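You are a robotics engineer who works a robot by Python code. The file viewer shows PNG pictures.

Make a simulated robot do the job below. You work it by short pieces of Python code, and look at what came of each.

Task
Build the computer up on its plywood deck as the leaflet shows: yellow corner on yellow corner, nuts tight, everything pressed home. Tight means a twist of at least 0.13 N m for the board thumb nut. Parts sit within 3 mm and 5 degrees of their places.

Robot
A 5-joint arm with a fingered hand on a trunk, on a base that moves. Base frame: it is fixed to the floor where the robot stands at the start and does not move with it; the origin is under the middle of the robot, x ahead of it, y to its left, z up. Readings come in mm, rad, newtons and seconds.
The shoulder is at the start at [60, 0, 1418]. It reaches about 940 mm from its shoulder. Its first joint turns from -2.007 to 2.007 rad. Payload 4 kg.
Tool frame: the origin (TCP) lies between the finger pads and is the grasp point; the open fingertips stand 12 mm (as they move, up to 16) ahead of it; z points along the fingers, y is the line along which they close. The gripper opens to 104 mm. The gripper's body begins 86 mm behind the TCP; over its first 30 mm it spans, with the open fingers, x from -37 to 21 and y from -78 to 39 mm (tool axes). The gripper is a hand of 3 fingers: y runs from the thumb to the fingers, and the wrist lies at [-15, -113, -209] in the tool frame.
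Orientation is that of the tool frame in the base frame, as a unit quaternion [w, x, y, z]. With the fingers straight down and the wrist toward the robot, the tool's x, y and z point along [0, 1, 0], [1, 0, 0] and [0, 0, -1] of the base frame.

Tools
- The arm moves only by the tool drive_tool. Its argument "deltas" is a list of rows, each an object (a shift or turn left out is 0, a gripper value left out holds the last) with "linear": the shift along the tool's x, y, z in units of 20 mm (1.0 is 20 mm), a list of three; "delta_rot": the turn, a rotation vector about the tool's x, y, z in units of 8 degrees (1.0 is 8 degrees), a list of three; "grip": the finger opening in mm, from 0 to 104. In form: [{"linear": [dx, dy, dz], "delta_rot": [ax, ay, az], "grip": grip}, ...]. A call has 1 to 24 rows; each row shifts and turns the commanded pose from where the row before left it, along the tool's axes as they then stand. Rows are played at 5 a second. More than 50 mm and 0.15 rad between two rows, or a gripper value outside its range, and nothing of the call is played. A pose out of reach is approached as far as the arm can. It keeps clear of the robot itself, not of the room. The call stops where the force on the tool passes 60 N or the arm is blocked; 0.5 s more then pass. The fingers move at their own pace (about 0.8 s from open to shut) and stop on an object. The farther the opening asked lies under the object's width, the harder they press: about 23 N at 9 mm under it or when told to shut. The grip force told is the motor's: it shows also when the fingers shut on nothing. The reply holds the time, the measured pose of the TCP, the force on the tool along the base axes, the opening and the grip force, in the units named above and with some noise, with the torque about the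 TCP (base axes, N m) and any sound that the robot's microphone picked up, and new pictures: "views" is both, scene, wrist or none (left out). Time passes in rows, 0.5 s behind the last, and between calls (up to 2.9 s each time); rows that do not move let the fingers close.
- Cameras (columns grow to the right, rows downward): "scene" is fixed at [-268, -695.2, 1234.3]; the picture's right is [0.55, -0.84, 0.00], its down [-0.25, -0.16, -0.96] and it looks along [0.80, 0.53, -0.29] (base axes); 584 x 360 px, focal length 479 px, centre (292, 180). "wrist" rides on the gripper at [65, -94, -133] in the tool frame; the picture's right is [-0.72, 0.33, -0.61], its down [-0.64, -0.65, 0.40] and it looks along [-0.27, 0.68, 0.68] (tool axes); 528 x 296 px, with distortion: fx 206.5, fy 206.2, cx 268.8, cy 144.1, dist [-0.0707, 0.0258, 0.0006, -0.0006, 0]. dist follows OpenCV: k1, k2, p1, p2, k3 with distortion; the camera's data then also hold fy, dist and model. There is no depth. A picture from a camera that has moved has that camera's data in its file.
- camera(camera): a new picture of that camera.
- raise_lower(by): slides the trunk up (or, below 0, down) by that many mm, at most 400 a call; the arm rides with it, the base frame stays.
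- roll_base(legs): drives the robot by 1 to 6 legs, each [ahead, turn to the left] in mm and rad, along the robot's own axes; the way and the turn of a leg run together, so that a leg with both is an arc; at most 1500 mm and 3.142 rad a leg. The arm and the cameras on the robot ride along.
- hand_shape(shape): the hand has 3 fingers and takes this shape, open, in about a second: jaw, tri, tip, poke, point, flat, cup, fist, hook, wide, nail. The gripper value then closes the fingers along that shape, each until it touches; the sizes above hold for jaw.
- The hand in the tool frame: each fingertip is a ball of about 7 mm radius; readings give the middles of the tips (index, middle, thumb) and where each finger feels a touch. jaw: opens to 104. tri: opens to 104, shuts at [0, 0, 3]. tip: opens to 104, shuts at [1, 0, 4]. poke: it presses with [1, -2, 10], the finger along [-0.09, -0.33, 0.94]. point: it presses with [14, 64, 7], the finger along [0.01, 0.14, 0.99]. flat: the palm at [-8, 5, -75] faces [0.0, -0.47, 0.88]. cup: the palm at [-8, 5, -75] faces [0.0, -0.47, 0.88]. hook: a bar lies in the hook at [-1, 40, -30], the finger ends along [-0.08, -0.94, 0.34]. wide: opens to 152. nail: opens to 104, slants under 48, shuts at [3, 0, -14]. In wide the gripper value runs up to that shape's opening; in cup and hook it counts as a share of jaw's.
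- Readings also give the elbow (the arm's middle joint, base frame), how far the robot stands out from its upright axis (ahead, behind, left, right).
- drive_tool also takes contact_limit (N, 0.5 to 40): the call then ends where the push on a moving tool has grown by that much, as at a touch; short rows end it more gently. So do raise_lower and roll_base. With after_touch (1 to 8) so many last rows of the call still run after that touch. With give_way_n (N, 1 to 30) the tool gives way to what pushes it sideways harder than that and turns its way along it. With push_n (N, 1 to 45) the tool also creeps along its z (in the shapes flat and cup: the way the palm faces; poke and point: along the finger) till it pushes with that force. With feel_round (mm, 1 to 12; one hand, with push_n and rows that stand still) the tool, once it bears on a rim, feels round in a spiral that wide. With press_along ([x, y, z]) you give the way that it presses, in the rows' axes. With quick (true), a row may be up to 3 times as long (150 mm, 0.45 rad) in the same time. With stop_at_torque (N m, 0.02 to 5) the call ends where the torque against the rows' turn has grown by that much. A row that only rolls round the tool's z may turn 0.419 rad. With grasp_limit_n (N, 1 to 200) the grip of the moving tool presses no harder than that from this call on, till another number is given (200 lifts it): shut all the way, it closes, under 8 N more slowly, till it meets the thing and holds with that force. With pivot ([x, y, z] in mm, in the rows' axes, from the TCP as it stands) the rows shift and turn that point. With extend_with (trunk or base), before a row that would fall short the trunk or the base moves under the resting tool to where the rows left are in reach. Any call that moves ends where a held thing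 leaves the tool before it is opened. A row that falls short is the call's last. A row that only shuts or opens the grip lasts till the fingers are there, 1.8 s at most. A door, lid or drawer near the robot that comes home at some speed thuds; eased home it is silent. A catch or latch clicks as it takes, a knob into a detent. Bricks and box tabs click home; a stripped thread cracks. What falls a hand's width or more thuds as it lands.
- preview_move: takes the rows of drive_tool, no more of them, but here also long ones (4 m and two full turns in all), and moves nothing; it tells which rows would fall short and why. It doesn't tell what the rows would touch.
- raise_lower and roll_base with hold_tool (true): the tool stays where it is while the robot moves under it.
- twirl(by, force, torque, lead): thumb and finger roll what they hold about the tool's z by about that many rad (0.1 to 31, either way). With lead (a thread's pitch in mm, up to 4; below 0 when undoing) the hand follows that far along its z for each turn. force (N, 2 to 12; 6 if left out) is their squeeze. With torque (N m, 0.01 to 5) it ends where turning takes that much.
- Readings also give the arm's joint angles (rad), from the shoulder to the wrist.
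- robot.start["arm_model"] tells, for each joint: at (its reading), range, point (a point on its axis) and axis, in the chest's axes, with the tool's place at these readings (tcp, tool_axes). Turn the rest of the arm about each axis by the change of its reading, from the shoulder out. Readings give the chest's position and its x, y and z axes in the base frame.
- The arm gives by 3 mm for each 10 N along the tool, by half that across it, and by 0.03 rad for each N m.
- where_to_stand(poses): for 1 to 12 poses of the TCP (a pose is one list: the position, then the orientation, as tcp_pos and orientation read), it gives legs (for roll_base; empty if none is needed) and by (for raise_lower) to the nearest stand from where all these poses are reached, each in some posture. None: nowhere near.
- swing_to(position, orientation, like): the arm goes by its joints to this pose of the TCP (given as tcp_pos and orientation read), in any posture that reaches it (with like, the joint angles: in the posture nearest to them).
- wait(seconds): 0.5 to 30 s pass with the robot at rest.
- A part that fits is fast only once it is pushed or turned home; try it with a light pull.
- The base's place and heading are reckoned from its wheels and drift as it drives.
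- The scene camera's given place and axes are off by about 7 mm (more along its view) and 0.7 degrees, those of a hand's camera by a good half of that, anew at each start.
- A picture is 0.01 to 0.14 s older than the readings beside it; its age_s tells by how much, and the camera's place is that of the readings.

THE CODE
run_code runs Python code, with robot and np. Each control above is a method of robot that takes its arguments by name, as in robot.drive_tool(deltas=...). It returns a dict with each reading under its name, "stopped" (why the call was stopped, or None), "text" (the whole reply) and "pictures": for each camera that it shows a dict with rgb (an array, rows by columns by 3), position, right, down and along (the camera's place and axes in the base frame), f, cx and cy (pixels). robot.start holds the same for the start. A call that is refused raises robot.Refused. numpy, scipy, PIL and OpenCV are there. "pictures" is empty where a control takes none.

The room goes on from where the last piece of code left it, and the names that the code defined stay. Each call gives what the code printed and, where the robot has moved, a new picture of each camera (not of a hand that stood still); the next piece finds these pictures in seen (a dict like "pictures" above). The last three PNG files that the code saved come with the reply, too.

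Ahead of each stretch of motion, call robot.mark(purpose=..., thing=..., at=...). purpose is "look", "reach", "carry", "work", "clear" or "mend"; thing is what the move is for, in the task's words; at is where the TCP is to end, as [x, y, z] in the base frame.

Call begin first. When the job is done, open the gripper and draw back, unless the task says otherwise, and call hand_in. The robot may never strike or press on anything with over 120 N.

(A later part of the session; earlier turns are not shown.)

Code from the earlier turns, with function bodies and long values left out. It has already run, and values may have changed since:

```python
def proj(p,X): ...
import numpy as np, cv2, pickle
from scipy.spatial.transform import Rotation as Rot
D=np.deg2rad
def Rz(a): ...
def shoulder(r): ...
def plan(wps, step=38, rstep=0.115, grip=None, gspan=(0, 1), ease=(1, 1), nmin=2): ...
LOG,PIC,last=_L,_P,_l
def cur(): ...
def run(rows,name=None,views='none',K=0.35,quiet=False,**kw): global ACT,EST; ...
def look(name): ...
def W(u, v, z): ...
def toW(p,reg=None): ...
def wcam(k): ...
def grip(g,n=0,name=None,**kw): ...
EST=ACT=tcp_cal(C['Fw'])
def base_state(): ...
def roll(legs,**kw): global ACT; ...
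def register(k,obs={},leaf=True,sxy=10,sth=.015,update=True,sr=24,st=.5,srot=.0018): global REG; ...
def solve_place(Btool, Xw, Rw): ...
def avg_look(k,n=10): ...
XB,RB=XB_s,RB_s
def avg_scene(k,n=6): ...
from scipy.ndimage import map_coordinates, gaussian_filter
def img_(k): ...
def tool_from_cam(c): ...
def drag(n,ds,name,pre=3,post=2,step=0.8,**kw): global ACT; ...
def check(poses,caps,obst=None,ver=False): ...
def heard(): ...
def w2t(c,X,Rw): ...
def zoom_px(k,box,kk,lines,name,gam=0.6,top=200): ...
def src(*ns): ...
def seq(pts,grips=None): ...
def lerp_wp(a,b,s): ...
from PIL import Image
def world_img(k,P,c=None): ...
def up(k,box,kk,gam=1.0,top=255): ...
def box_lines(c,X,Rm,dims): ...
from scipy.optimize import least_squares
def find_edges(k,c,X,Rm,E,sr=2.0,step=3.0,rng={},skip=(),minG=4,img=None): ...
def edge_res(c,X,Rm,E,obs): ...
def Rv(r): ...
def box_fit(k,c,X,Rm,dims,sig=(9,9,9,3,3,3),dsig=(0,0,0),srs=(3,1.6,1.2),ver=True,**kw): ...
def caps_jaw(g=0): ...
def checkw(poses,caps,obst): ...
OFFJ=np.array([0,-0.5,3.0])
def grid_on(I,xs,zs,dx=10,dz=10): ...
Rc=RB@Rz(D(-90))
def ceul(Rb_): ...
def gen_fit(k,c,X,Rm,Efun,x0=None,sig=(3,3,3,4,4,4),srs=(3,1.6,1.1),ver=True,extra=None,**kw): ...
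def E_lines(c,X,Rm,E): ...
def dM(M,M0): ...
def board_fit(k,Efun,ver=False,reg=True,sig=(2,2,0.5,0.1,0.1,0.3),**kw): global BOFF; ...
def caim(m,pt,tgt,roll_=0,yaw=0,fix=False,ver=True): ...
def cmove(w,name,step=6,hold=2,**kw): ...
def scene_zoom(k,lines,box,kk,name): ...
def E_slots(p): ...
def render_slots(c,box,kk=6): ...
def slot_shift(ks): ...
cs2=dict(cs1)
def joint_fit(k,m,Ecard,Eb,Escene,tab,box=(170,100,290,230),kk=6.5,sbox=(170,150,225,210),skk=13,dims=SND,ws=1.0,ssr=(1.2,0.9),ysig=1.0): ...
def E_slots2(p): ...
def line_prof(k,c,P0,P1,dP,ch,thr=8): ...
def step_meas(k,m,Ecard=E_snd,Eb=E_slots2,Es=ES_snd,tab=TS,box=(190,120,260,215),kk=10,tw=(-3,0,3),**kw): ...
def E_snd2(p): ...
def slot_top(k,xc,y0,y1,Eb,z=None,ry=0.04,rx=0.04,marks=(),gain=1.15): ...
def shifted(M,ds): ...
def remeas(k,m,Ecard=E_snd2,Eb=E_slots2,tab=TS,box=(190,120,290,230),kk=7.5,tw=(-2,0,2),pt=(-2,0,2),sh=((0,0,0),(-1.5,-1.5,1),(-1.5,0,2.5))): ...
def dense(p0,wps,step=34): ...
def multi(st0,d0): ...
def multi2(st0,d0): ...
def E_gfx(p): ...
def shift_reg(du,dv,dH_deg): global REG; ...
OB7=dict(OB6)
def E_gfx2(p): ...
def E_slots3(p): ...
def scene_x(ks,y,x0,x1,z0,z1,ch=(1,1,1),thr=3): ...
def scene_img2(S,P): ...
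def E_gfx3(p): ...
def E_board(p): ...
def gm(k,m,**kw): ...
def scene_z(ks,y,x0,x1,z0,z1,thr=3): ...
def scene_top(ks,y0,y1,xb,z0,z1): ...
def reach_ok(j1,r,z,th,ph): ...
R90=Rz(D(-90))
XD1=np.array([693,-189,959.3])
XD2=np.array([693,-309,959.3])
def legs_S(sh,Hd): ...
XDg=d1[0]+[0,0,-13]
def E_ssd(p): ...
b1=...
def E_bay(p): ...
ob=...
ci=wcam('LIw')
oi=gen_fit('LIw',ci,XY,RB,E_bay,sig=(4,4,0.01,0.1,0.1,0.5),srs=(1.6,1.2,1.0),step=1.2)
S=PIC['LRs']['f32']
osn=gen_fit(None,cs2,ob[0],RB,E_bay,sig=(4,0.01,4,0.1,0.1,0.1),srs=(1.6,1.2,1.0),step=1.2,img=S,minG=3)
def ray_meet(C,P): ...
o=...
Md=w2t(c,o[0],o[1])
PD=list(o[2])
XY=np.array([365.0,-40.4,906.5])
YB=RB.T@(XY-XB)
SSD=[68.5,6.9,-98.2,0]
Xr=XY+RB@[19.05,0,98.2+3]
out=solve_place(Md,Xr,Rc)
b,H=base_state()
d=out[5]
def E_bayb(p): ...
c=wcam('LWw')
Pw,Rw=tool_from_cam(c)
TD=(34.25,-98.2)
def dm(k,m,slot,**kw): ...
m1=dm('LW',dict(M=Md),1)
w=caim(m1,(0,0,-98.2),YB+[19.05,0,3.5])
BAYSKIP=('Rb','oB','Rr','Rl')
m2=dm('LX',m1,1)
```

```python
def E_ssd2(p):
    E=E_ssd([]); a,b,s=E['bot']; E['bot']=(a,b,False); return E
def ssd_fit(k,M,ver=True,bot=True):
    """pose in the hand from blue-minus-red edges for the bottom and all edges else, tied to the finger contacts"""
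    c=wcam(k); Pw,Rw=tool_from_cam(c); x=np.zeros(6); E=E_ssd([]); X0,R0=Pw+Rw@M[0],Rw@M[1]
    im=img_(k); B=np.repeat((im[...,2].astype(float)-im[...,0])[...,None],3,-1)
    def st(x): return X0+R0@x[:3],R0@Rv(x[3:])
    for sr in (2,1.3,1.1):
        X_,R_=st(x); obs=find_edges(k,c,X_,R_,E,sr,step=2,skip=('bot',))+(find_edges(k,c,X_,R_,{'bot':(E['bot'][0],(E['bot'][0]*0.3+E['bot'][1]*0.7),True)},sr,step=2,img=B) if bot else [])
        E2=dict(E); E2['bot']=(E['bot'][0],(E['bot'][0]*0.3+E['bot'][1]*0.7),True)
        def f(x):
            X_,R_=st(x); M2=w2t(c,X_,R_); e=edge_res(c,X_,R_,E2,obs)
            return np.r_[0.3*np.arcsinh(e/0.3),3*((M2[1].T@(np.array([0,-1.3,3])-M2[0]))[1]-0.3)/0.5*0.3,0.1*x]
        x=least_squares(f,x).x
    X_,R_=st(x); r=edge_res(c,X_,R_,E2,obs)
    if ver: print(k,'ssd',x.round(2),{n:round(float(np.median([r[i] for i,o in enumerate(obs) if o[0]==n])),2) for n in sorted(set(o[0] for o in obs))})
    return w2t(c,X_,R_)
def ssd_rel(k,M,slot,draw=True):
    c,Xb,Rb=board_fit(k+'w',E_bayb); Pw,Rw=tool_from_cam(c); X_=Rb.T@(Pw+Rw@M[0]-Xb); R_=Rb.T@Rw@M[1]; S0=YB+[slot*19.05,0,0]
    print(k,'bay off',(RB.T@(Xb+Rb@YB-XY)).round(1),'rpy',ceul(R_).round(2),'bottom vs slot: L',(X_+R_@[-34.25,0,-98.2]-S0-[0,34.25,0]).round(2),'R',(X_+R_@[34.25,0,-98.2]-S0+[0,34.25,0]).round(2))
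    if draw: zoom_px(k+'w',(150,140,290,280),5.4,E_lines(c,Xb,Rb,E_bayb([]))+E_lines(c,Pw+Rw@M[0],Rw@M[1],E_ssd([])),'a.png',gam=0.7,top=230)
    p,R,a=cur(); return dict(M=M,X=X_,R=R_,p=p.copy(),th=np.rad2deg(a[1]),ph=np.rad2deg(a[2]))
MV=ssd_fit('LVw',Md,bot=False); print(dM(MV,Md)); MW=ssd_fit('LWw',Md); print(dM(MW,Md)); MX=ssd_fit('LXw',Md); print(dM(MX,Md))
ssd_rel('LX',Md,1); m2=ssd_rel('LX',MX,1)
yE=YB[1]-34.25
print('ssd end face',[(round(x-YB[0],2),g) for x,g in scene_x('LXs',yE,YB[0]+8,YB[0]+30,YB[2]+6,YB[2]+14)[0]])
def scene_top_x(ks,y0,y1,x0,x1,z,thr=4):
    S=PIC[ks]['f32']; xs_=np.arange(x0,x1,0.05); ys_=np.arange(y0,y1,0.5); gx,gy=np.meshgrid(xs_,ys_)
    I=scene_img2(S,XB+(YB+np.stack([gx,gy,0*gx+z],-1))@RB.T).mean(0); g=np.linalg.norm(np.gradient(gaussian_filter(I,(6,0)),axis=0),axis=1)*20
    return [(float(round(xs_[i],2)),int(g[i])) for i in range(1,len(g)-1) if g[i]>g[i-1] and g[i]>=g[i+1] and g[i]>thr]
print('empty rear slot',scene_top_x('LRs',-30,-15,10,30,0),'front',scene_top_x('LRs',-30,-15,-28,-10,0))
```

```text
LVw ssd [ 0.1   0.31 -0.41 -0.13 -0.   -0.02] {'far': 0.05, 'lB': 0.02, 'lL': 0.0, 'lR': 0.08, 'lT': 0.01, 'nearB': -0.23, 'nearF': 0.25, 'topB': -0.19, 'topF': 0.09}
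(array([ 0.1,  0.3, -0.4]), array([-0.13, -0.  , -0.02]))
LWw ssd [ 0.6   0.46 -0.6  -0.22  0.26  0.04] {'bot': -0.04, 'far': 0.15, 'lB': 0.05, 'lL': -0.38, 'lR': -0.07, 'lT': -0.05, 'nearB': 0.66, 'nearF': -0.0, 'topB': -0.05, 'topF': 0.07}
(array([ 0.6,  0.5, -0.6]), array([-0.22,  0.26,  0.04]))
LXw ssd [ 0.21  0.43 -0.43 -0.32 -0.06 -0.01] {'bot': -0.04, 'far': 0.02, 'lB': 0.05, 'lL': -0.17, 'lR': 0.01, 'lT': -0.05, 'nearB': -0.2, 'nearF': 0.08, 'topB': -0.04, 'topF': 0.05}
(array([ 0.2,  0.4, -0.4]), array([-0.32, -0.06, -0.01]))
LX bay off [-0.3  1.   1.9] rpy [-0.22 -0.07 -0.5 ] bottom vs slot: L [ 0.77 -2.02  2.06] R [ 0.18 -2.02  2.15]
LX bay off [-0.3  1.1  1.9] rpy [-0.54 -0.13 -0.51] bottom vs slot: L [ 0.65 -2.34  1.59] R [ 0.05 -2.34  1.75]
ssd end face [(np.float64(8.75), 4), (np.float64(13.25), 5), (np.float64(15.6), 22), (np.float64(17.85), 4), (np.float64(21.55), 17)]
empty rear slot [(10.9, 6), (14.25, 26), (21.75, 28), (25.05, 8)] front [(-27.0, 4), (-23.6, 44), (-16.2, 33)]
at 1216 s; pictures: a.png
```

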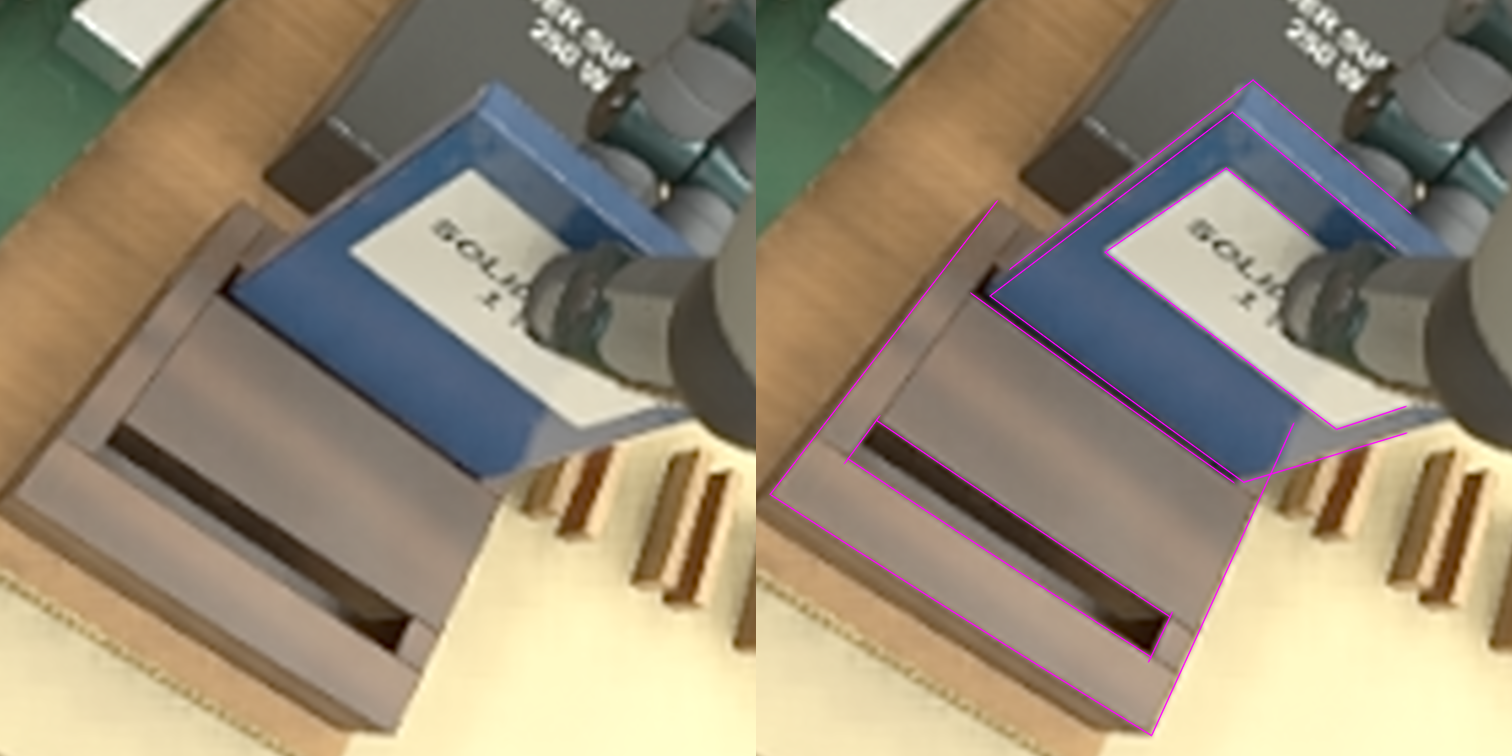

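```python
Xb_=m2['X']+m2['R']@[0,0,-98.2]
w=caim(m2,(0,0,-98.2),Xb_+[-0.1,2.1,-0.3],roll_=-0.2,yaw=0)
rows,poses=seq([lerp_wp((m2['p'],m2['th'],m2['ph']),w,0.6),w,w]+[(w[0]-[0,0,z],w[1],w[2]) for z in (1,2,3,4.2,5.6,7.5,10,13,16,19,22,25,28,31,34)])
run(rows,'LY',contact_limit=2.5); print(last['stopped'],heard()); avg_look('LYw',10); avg_scene('LYs',8)
MY=ssd_fit('LYw',MX,bot=False); print(dM(MY,MX)); m3=ssd_rel('LY',MY,1)
scene_zoom('LYs',[],(205,150,280,240),9.5,'b.png')
```

```text
aim card [ -53.4 -189.3  111.5] [-0.2  -0.27 -0.  ] th,ph [52.2  2. ] dTCP [-0.5  2.4 -0.3]
t 1220.3 az,th,ph [ 0.1 52.2  1.8] F [-3.1 -0.7 -0.2] M [ 0.003 -0.032 -0.01 ] gap 4.3 gf 11.7 STOP
   | touch: [[6.9, 2.2, 2.2], [-12.3, 0.5, 7.0], [0.2, -5.4, 1.4]]
   | heard: snap
   | stops so far: 3
   | stopped in row 17: the force on the tool changed by as much as was asked; the commanded pose now lies on the row's line, as far along as the tool got
   rows 18 est [388.  -39.8 974.5] meas-cmd [ 0.  -1.5 10.5] [-0.   -0.05 -0.16] tips [[6.5, 2.8, 2.1], [-11.1, 3.9, 2.0], [0.0, -6.8, 1.5]]
stopped in row 17: the force on the tool changed by as much as was asked; the commanded pose now lies on the row's line, as far along as the tool got ['heard: snap']
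LYw ssd [-0.06 -0.1  -0.25  0.05 -0.4  -0.95] {'far': 0.17, 'lB': 0.02, 'lL': 0.2, 'lR': 0.02, 'lT': -0.05, 'nearB': 0.06, 'nearF': -0.21, 'topB': -0.14, 'topF': 0.1}
(array([-0.1, -0.1, -0.3]), array([ 0.05, -0.4 , -0.95]))
LY bay off [-0.2  0.7  1.7] rpy [-0.16 -0.75 -0.93] bottom vs slot: L [  1.55  -1.4  -22.62] R [  0.44  -1.39 -21.73]
at 1220 s; pictures: scene, wrist, a.png, b.png
```

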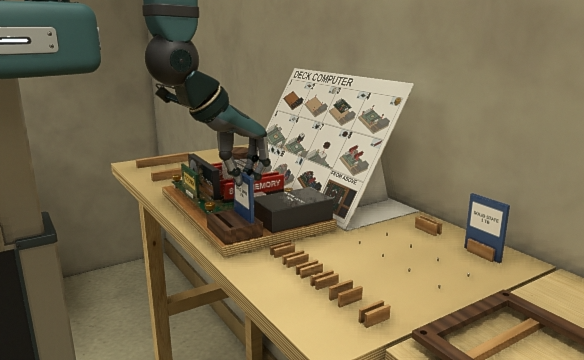

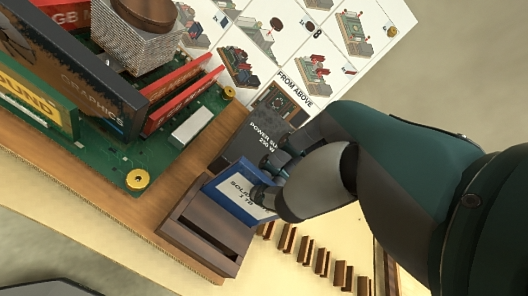

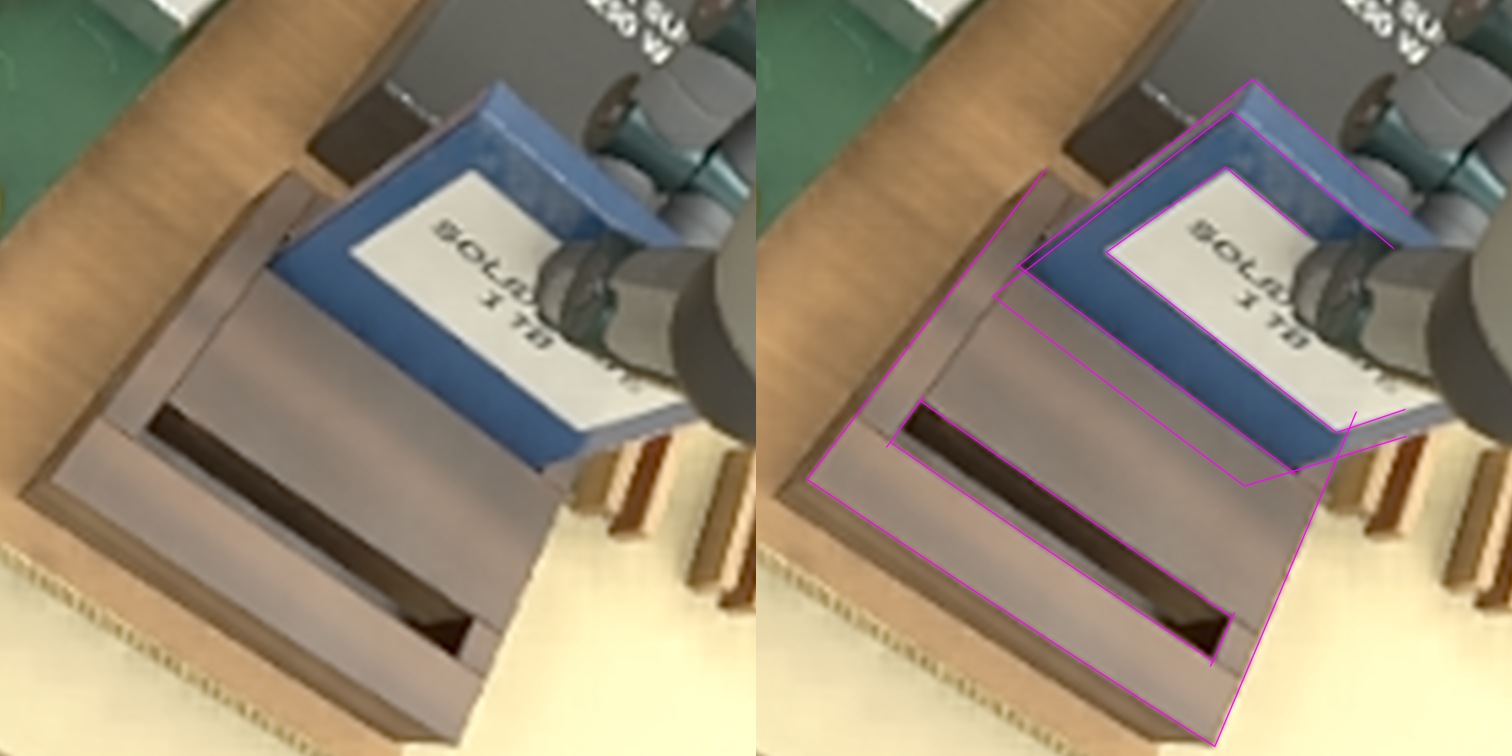

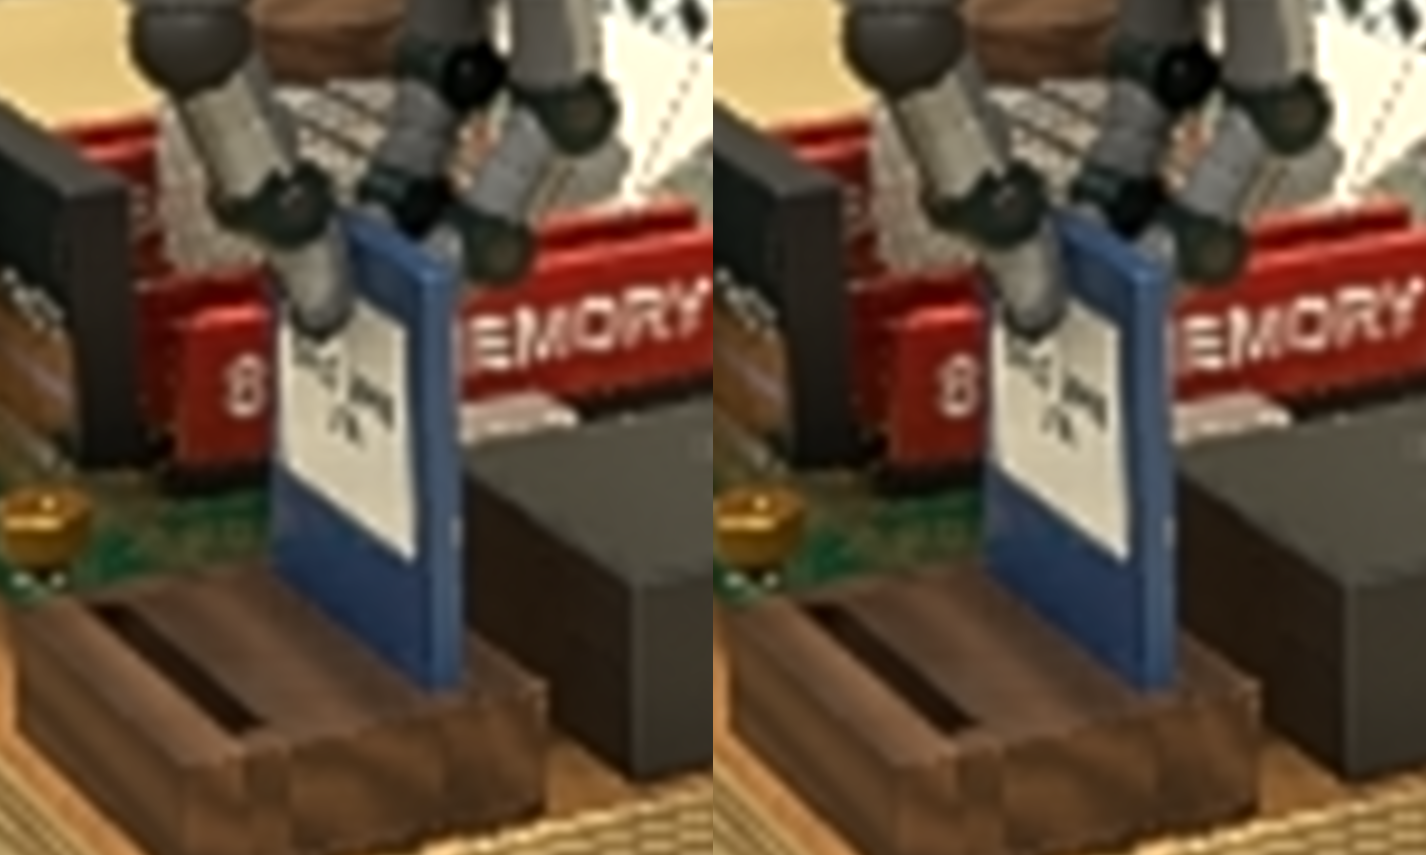

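```python
print(last['text'][:900])
for k in ('LVw','LWw','LXw','LYw'):
    c,Xb,Rb=board_fit(k,E_bayb) if k!='LVw' else (wcam('LVw'),XB+np.array([0,0,0.]),RB)
    cam=Rb.T@(c['position']-Xb)-YB
    xw=-19.05+4.05
    pr=line_prof(k,c,Xb+Rb@(YB+[xw,-5,3]),Xb+Rb@(YB+[xw,-5,-38]),Rb@[0,10,0],(0,0,1),2.5)
    print(k,cam.round(0),[(round(3-d,1),int(g)) for d,g in pr])
    if k=='LYw':
        ys_=np.arange(45,-45,-0.1); zs_=np.arange(5,-45,-0.1); gy,gz=np.meshgrid(ys_,zs_)
        I=world_img(k,Xb+(YB+np.stack([0*gy+xw,gy,gz],-1))@Rb.T,c); Image.fromarray(grid_on(255*(np.clip(I,0,255)/150)**0.7,ys_,zs_)).save('a.png')
look('LZ'); avg_look('LZw',6)
Image.fromarray(np.hstack([up(k,(220,140,310,230),5.5) for k in ('LXw','LYw','LZw')])).save('b.png')
```

```text
time_s: 1220.3
tcp_pos: [359.4, -173.7, 975.4]
orientation: [0.0, 0.831, 0.556, 0.013]
force: [-3.1, 0.6, -0.2]
moment: [-0.01, -0.03, -0.01]
finger_gap: 4.3
grip_force: 11.7
shape: jaw
fingertips: [[6.5, 2.8, 2.1], [-11.1, 3.9, 2.0], [0.0, -6.8, 1.5]]
touch: [[6.9, 2.2, 2.2], [-12.3, 0.5, 7.0], [0.2, -5.4, 1.4]]
joint angles: [-1.581, 0.906, 0.0, 2.281, 0.0, -0.705, 0.035]
elbow: [224.5, -138.6, 1541.3]
joints allow a turn about the tool's z of: [0.0, 0.0]
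trunk travel left (down, up): [-871.0, 119.0]
robot x, y, heading: [-25.1, 20.8, -1.949]
stands out: [286.0, 286.0, 475.0, 326.0]
chest position: [-23.4, 19.7, 1357.6]
chest axes: [[-0.3685, -0.9296, 0.0], [0.9296, -0.3685, 0.0001], [-0.0001, 0.0, 1.0]]
heard: snap
stops so far: 3
stopped in row 17: the force on the tool changed by as much as was asked; the commanded pose now lies on the row's line, as far along as the tool got
LVw [ -68. -109.  248.] [(np.float64(2.4), -11), (np.float64(-17.9), 8)]
LWw [-78.  56. 246.] [(np.float64(0.6), -16), (np.float64(-19.1), 12), (np.float64(-37.3), 5)]
LXw [-79.  61. 226.] [(np.float64(0.4), -17), (np.float64(-19.1), 14), (np.float64(-33.6), 6)]
LYw [-80.  63. 202.] [(np.float64(0.6), -21), (np.float64(-19.6), 16), (np.float64(-24.5), -3), (np.float64(-29.4), 8)]
at 1220 s; pictures: a.png, b.png
```

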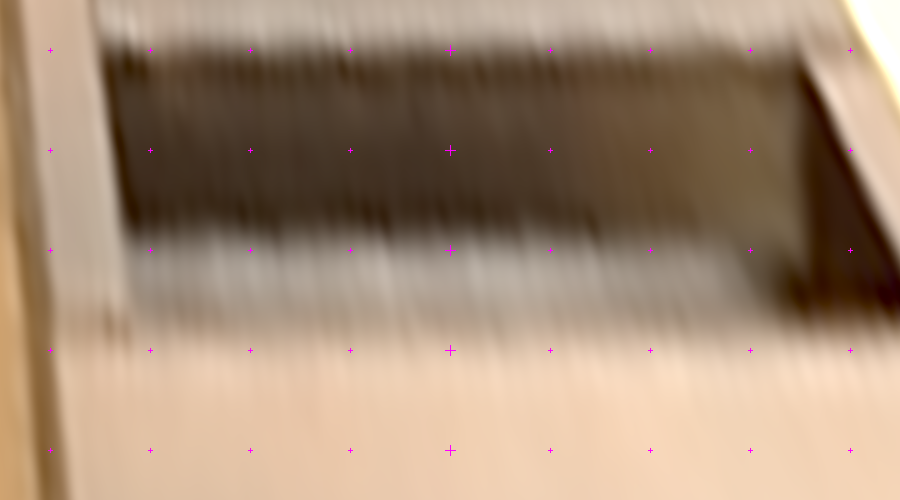

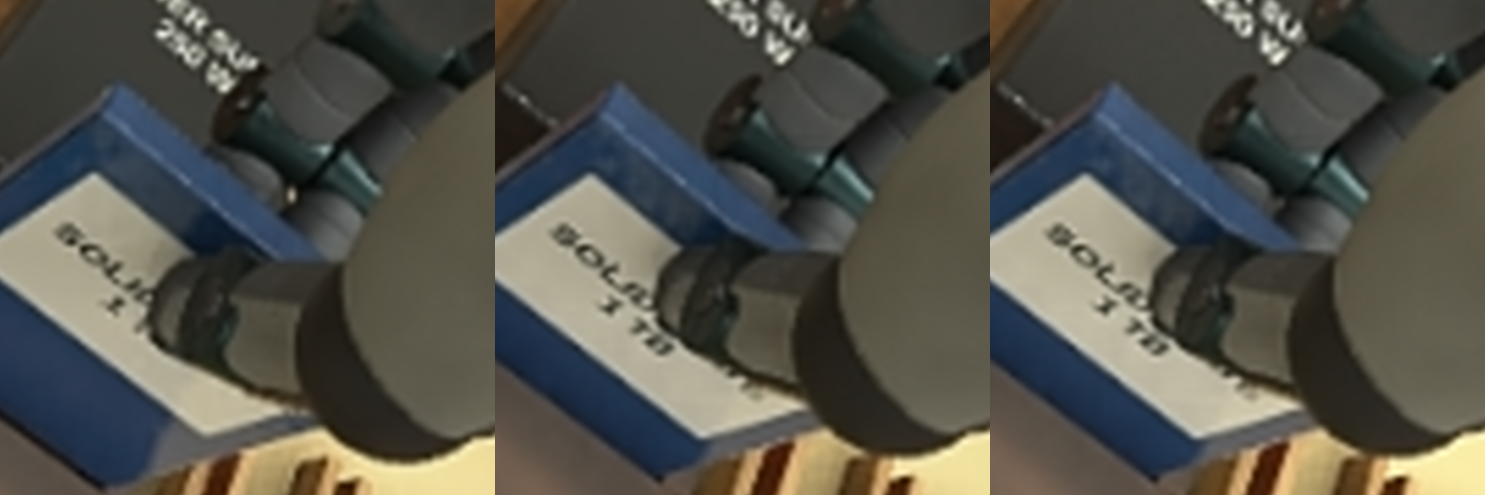

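```python
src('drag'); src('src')
import inspect
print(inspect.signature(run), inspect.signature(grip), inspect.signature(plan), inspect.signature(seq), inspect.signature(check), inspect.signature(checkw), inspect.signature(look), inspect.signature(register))
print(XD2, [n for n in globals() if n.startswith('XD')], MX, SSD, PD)
r=robot.camera(camera='scene'); 
from PIL import Image
Image.fromarray(r['pictures']['scene']['rgb']).resize((1168,720),Image.LANCZOS).save('s.png')
r=robot.camera(camera='wrist'); 
Image.fromarray(r['pictures']['wrist']['rgb']).resize((1584,888),Image.LANCZOS).save('w.png')
```

```text
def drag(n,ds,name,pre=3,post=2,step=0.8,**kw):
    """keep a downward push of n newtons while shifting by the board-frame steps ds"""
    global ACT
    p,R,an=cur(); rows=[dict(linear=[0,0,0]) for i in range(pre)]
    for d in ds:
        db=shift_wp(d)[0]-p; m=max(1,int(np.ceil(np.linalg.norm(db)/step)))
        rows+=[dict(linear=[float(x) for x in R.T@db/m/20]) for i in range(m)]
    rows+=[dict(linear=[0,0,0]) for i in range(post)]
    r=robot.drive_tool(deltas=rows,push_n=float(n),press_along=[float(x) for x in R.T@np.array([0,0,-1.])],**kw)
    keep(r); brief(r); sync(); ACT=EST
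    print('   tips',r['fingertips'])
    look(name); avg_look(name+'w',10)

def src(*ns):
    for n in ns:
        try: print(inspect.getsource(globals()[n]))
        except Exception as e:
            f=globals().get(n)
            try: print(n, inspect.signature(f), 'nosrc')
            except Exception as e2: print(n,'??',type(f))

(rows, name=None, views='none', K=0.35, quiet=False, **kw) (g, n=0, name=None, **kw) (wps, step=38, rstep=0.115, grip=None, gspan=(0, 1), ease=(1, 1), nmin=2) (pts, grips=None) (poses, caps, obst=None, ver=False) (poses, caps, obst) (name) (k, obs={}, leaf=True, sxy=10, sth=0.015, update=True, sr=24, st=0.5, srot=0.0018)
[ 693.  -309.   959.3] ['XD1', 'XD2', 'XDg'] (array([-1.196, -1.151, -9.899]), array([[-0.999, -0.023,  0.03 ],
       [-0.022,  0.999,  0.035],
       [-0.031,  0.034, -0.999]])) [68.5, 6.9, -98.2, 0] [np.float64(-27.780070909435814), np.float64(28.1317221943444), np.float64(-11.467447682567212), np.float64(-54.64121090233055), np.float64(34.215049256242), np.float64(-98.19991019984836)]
at 1220 s; pictures: s.png, w.png
```

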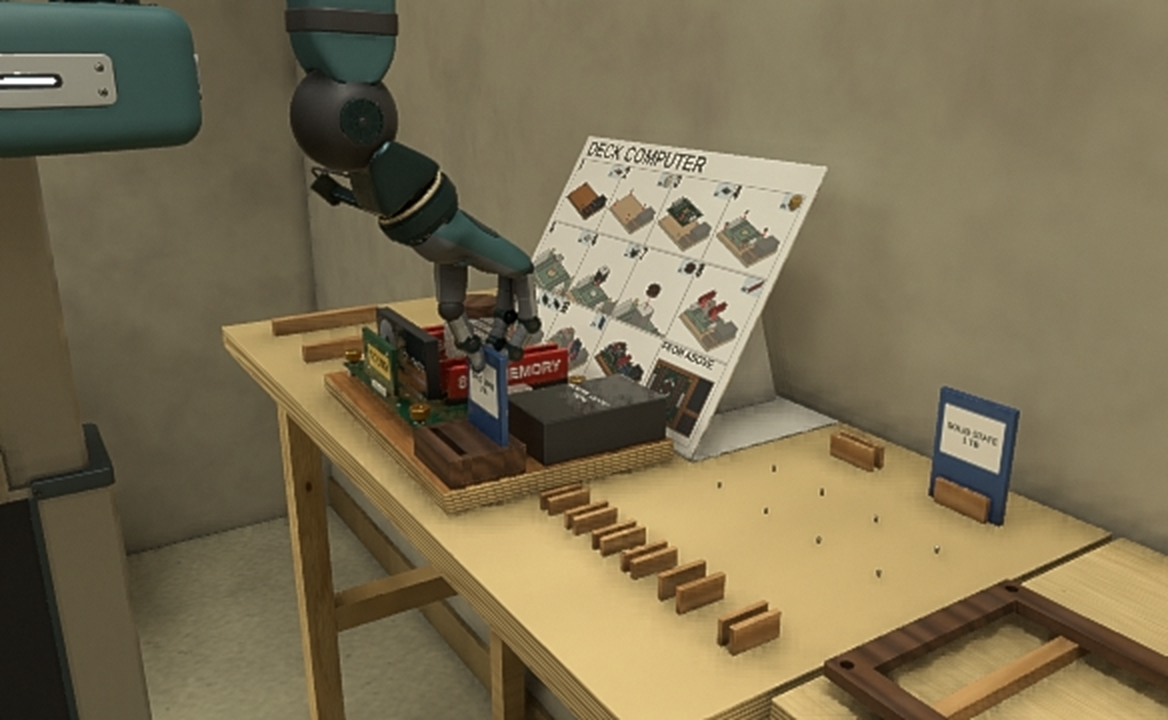

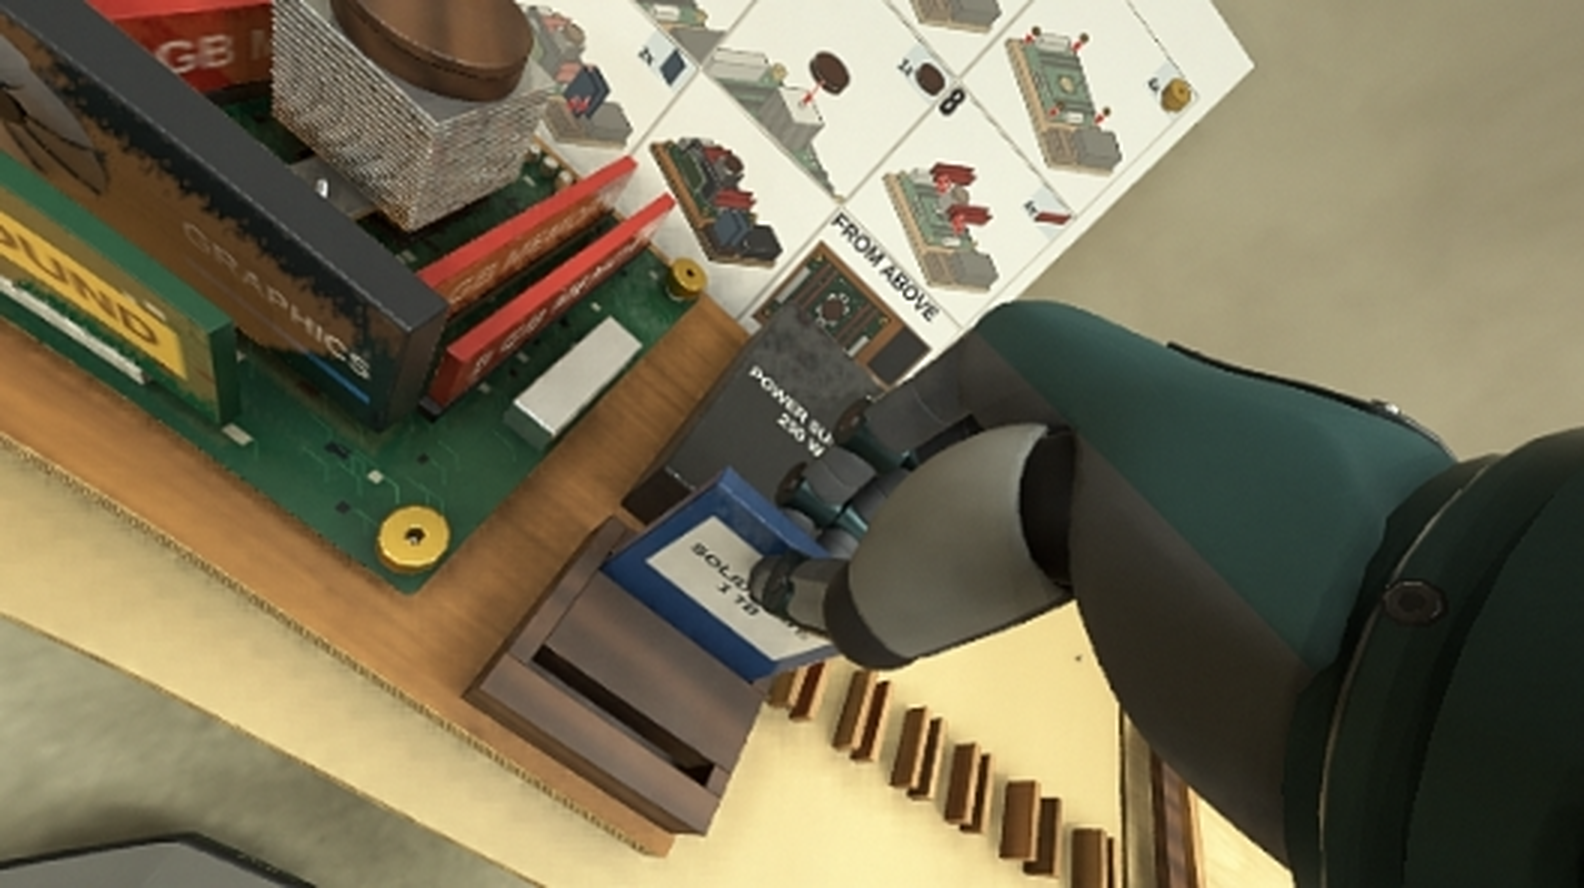

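```python
p0=toW(cur()[0]); print(p0)
robot.mark(purpose='work',thing='solid state drive',at=[float(x) for x in cur()[0]])
drag(10,[],'MA',pre=4,post=2)
print(toW(cur()[0])-p0, last['force'], heard())
print(last['text'])
```

```text
[387.989 -39.811 974.507]
t 1221.6 az,th,ph [ 0.1 52.1  1.8] F [-1.8 -0.9  9.4] M [ 0.022 -0.001  0.01 ] gap 3.4 gf 11.9 
   | mean force: [-2.17, 0.04, 8.1]
   | touch: [[6.5, 1.7, 1.9], [-14.1, 0.9, 7.6], [-1.0, -6.0, 2.4]]
   | stops so far: 3
   tips [[6.4, 2.4, 1.5], [-11.1, 3.9, 2.0], [0.0, -6.8, 1.5]]
[ 0.275  0.842 -0.987] [-2.0, -0.1, 9.4] ['mean force: [-2.17, 0.04, 8.1]']
time_s: 1221.6
tcp_pos: [359.8, -173.7, 973.6]
orientation: [0.001, 0.831, 0.556, 0.013]
force: [-2.0, -0.1, 9.4]
mean force: [-2.17, 0.04, 8.1]
moment: [0.02, -0.01, 0.01]
finger_gap: 3.4
grip_force: 11.9
shape: jaw
fingertips: [[6.4, 2.4, 1.5], [-11.1, 3.9, 2.0], [0.0, -6.8, 1.5]]
touch: [[6.5, 1.7, 1.9], [-14.1, 0.9, 7.6], [-1.0, -6.0, 2.4]]
joint angles: [-1.581, 0.911, 0.0, 2.279, 0.0, -0.71, 0.035]
elbow: [227.1, -140.5, 1539.3]
joints allow a turn about the tool's z of: [0.0, 0.0]
trunk travel left (down, up): [-871.0, 119.0]
robot x, y, heading: [-25.1, 20.8, -1.949]
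stands out: [286.0, 286.0, 474.0, 326.0]
chest position: [-23.7, 21.1, 1358.1]
chest axes: [[-0.3685, -0.9296, 0.0], [0.9296, -0.3685, 0.0006], [-0.0005, 0.0002, 1.0]]
stops so far: 3
at 1222 s; pictures: scene, wrist
```

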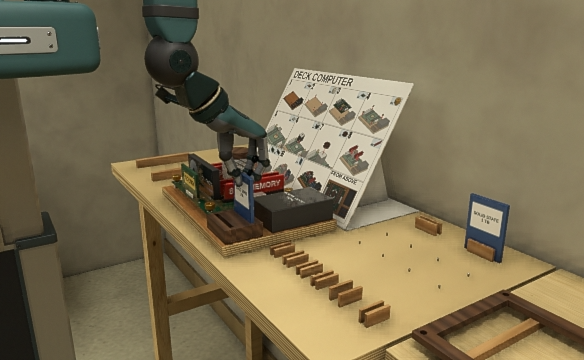

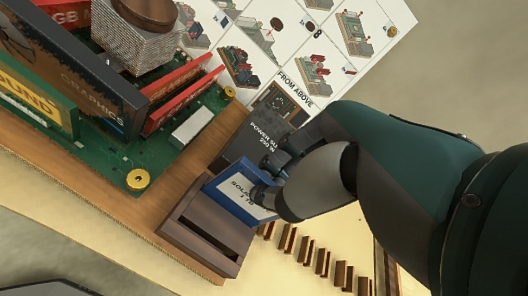

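```python
print(XD1,XDg,XD2)
p,R,a=cur(); P0=toW(p); print(P0,np.rad2deg(a), base_state(), toW(shoulder(last)))
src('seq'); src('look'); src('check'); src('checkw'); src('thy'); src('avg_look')
print(OFFJ)
w0=(p,np.rad2deg(a[1]),np.rad2deg(a[2]))
wps=[(W(P0[0]+0.5,P0[1],1000),52.2,1.8),(W(P0[0]+22,P0[1],1026),52.3,1.5),(W(470,P0[1],1034),52.6,1),(W(560,P0[1],1032),53,0)]
pts=dense(w0,wps,step=34)
for q in pts: print(toW(q[0]).round(1),round(q[1],1),round(q[2],1))
out=seq(pts,[30]*len(pts)); print(type(out),len(out))
```

```text
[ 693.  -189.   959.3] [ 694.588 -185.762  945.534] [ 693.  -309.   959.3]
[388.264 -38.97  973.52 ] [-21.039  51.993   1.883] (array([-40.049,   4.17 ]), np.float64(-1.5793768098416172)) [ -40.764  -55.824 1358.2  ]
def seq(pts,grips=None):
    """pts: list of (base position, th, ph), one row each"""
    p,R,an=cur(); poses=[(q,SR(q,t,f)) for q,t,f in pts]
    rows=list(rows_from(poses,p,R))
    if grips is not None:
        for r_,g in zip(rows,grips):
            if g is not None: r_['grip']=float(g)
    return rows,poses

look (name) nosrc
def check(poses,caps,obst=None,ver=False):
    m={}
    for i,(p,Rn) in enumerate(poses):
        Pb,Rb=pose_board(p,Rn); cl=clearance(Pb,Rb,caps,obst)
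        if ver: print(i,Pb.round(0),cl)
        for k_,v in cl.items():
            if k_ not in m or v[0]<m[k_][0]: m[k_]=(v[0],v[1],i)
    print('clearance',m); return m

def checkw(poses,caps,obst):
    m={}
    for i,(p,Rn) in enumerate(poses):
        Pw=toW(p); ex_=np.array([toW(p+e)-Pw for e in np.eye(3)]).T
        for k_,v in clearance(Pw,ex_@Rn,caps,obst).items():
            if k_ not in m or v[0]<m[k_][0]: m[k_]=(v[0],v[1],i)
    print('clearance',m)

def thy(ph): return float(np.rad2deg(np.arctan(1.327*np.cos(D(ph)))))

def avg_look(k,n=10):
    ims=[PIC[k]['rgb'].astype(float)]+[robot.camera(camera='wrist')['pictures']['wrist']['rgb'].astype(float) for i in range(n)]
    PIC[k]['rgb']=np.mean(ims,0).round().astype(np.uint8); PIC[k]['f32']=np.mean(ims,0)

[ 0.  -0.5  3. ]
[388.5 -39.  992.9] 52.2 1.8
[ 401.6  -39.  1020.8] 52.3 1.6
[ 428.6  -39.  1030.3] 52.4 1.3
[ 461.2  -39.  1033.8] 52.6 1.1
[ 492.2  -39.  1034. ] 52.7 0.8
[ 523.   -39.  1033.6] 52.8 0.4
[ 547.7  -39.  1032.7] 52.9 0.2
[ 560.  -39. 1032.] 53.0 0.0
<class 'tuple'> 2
at 1222 s; pictures: none, as the robot has not moved
```

```python
pts=[(W(P0[0]-0.8,P0[1]-0.5,975),52.2,1.8),(W(P0[0]-0.8,P0[1]-0.5,975),52.2,1.8),(W(P0[0]-0.8,P0[1]-0.5,985),52.2,1.8)]+dense((W(P0[0]-0.8,P0[1]-0.5,985),52.2,1.8),[(W(P0[0],P0[1],1008),52.2,1.7),(W(P0[0]+24,P0[1],1030),52.3,1.4),(W(470,P0[1],1035),52.6,1),(W(560,P0[1],1030),53,0)],step=30)
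for q in pts: print(toW(q[0]).round(1),round(q[1],1),round(q[2],1))
rows,poses=seq(pts,[28]*len(pts))
check(poses,caps_jaw(28),OB7)
print(robot.preview_move(deltas=rows)['text'][:300])
robot.mark(purpose='clear',thing='solid state drive',at=[float(x) for x in pts[-1][0]])
run(rows,'MB',contact_limit=None) if False else run(rows,'MB')
print(heard(), toW(cur()[0]))
```

```text
[387.5 -39.5 975. ] 52.2 1.8
[387.5 -39.5 975. ] 52.2 1.8
[387.5 -39.5 985. ] 52.2 1.8
[ 388.   -39.1 1003.9] 52.2 1.7
[ 405.6  -38.9 1027.5] 52.3 1.5
[ 433.6  -39.  1033.1] 52.4 1.2
[ 464.8  -39.  1035. ] 52.6 1.0
[ 494.7  -39.  1034.8] 52.7 0.8
[ 524.4  -39.  1033.6] 52.9 0.5
[ 548.2  -39.  1031.5] 53.0 0.2
[ 560.  -39. 1030.] 53.0 0.0
clearance {'sink': (147.4, 1, 0), 'fan': (151.8, 2, 0), 'port': (270.8, 0, 0), 'leaf': (67.8, 4, 10), 'stick1': (226.9, 0, 0), 'stick2': (249.5, 0, 0), 'pwr': (85.7, 0, 0), 'psu': (41.0, 3, 0), 'stick3': (101.2, 0, 0), 'stick4': (123.3, 0, 0), 'board': (93.7, 0, 0), 'nutFL': (278.0, 0, 0), 'snd': (136.5, 7, 0)}
every row is in reach
fingertips at the last pose, as now bent (base frame): [[526.0, -230.0, 1025.0], [520.0, -247.0, 1024.0], [514.0, -232.0, 1025.0]]
t 1224.2 az,th,ph [ 0.3 53.4  0.4] F [-0.3  0.1  0.4] M [-0.012  0.028  0.02 ] gap 28.5 gf 0.0 
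   | stops so far: 3
   rows 11 est [ 560.2  -38.8 1028.6] meas-cmd [ 0.5  0.6 -3.9] [ 0.23  0.25 -0.19] tips [[6.8, 21.2, 4.3], [-10.9, 21.4, 3.8], [-0.2, -21.7, 3.4]]
[] [ 560.196  -38.757 1028.643]
at 1224 s; pictures: scene, wrist
```

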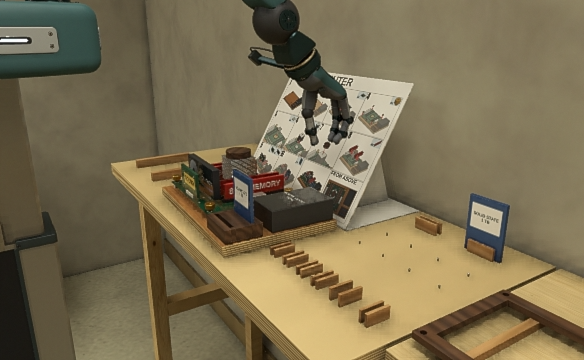

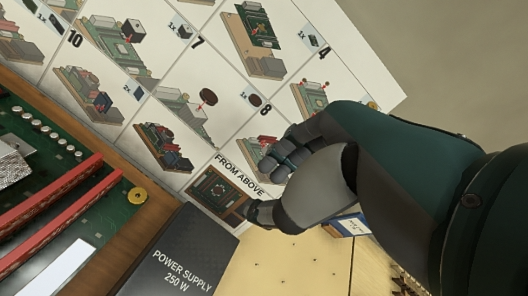

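```python
b,H=base_state(); print(b,np.rad2deg(H),toW(shoulder(last)))
d=(toW(shoulder(last))[1]+338)
legs=[[d,0]]
XD2=np.array([695,-306,958.5])
robot.mark(purpose='reach',thing='second solid state drive',at=[float(x) for x in W(695,-305,945.5)])
r=roll(legs)
look('MC'); avg_look('MCw',10)
c=wcam('MCw'); print(c['position'])
```

```text
[-38.203   3.276] -90.49162546476065 [ -38.917  -56.719 1358.3  ]
t 1226.3 az,th,ph [ 0.1 53.2  0.4] F [ 0.6  0.1 -0.3] M [0.009 0.004 0.02 ] gap 28.4 gf 0.1 
   | stops so far: 3
   base [ -42.5 -276.9] H -90.68 shoulder [ -43.4 -336.9 1357.3] tcp [ 556.4 -320.3 1025.9] [286.0, 286.0, 658.0, 326.0]
[ 461.09  -253.614 1163.513]
at 1226 s; pictures: scene, wrist
```

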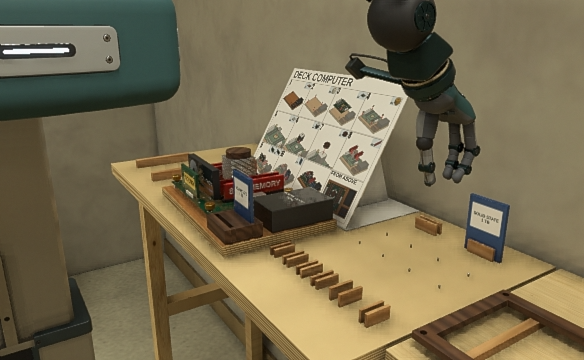

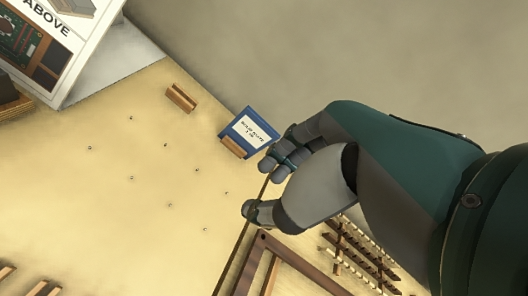

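```python
c=wcam('MCw')
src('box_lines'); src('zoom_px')
dims=[68.6,6.9,-98,0]
X,Rm,d1=box_fit('MCw',c,XD2,R90,dims,sig=(9,9,3,1,1,3),srs=(5,3,1.6,1.2))
print(X,ceul(Rm) if False else Rm.round(3))
zoom_px('MCw',(205,90,305,180),8,box_lines(c,X,Rm,d1),'a.png')
```

```text
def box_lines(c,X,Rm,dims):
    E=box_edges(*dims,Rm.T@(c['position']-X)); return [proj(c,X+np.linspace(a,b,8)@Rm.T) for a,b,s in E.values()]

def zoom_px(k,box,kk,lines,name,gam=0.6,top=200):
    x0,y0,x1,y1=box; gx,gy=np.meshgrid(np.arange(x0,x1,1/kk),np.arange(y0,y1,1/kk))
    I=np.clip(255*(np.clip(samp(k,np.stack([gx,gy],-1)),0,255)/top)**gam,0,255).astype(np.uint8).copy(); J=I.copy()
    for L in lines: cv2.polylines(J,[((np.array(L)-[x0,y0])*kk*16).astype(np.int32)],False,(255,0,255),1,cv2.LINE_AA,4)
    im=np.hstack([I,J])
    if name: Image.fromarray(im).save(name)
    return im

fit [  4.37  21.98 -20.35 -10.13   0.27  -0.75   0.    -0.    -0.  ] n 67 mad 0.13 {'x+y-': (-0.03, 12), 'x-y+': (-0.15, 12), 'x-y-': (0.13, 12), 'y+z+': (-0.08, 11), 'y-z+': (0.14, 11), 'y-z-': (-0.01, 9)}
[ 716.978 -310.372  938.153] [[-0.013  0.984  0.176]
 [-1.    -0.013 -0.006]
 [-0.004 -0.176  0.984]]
at 1226 s; pictures: a.png
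```

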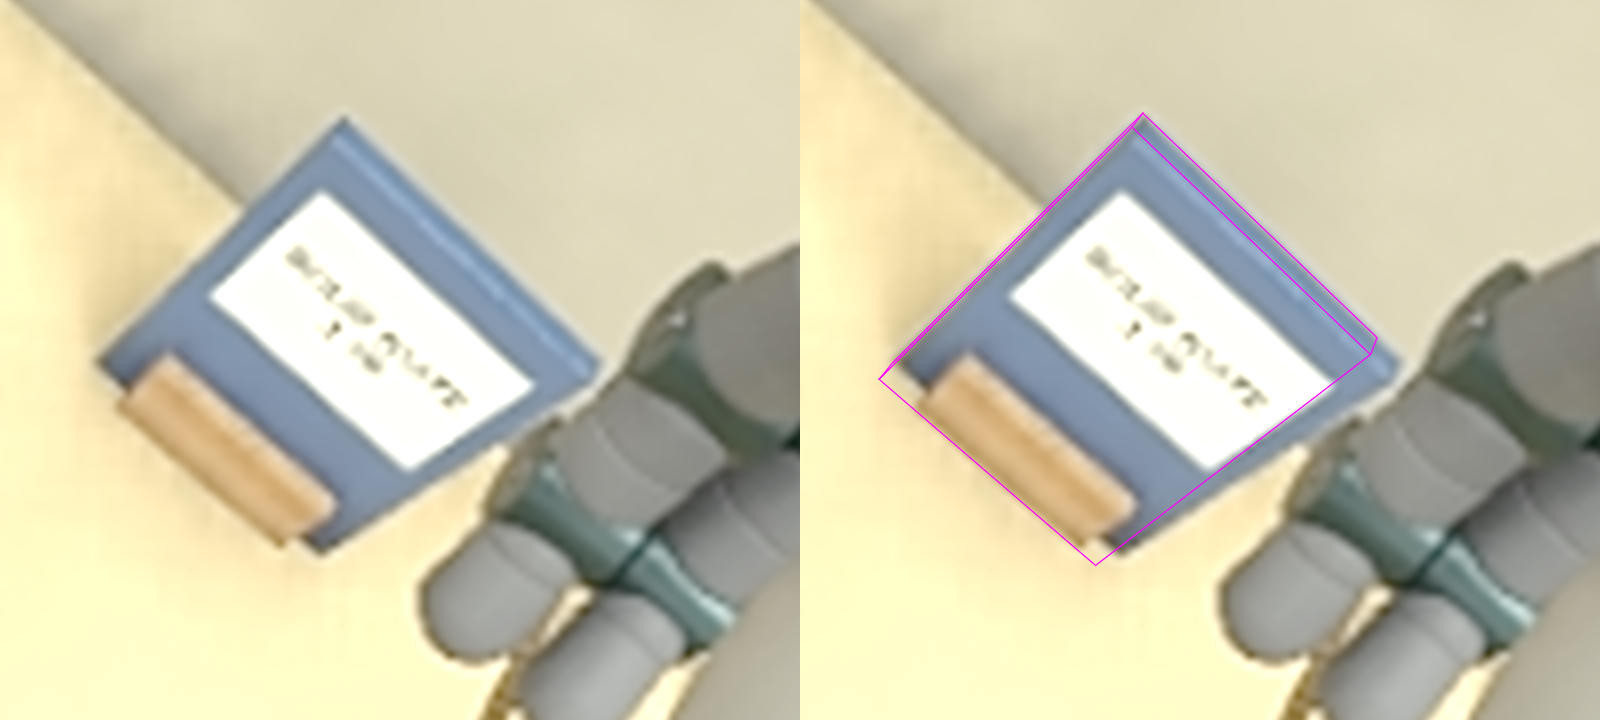

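```python
pp=np.array([(344,116),(604,362),(96,360),(320,555)])/8+[205,90]
P3=np.array([[-34.3,3.45,0],[34.3,3.45,0],[-34.3,-3.45,-98],[34.3,-3.45,-98]])
def f(x): return np.r_[(proj(c,XD2+x[:3]+P3@(Rz(D(x[3]))@R90).T)-pp).ravel(),0.1*x[2],0.1*x[3]]
s=least_squares(f,np.zeros(4)); print(s.x.round(1),s.fun.round(2))
X,Rm,d1=box_fit('MCw',c,XD2+s.x[:3],R90,dims,sig=(3,3,1.5,0.5,0.5,2),srs=(1.4,1.2))
print(X,Rm.round(3))
zoom_px('MCw',(205,90,305,180),8,box_lines(c,X,Rm,d1),'a.png')
```

```text
[-1.6 -3.  -0.3 -0.9] [ 0.19 -0.1  -0.23 -0.19 -0.07  0.18  0.12  0.17 -0.03 -0.09]
fit [-0.62 -1.3   0.46 -1.05 -0.08 -0.7  -0.    0.    0.  ] n 68 mad 0.15 {'x+y-': (0.07, 11), 'x-y+': (-0.19, 11), 'x-y-': (0.13, 11), 'y+z+': (0.2, 12), 'y-z+': (-0.13, 13), 'y-z-': (-0.04, 10)}
[ 692.095 -308.425  958.614] [[-0.012  1.     0.018]
 [-1.    -0.012  0.001]
 [ 0.002 -0.018  1.   ]]
at 1226 s; pictures: a.png
```

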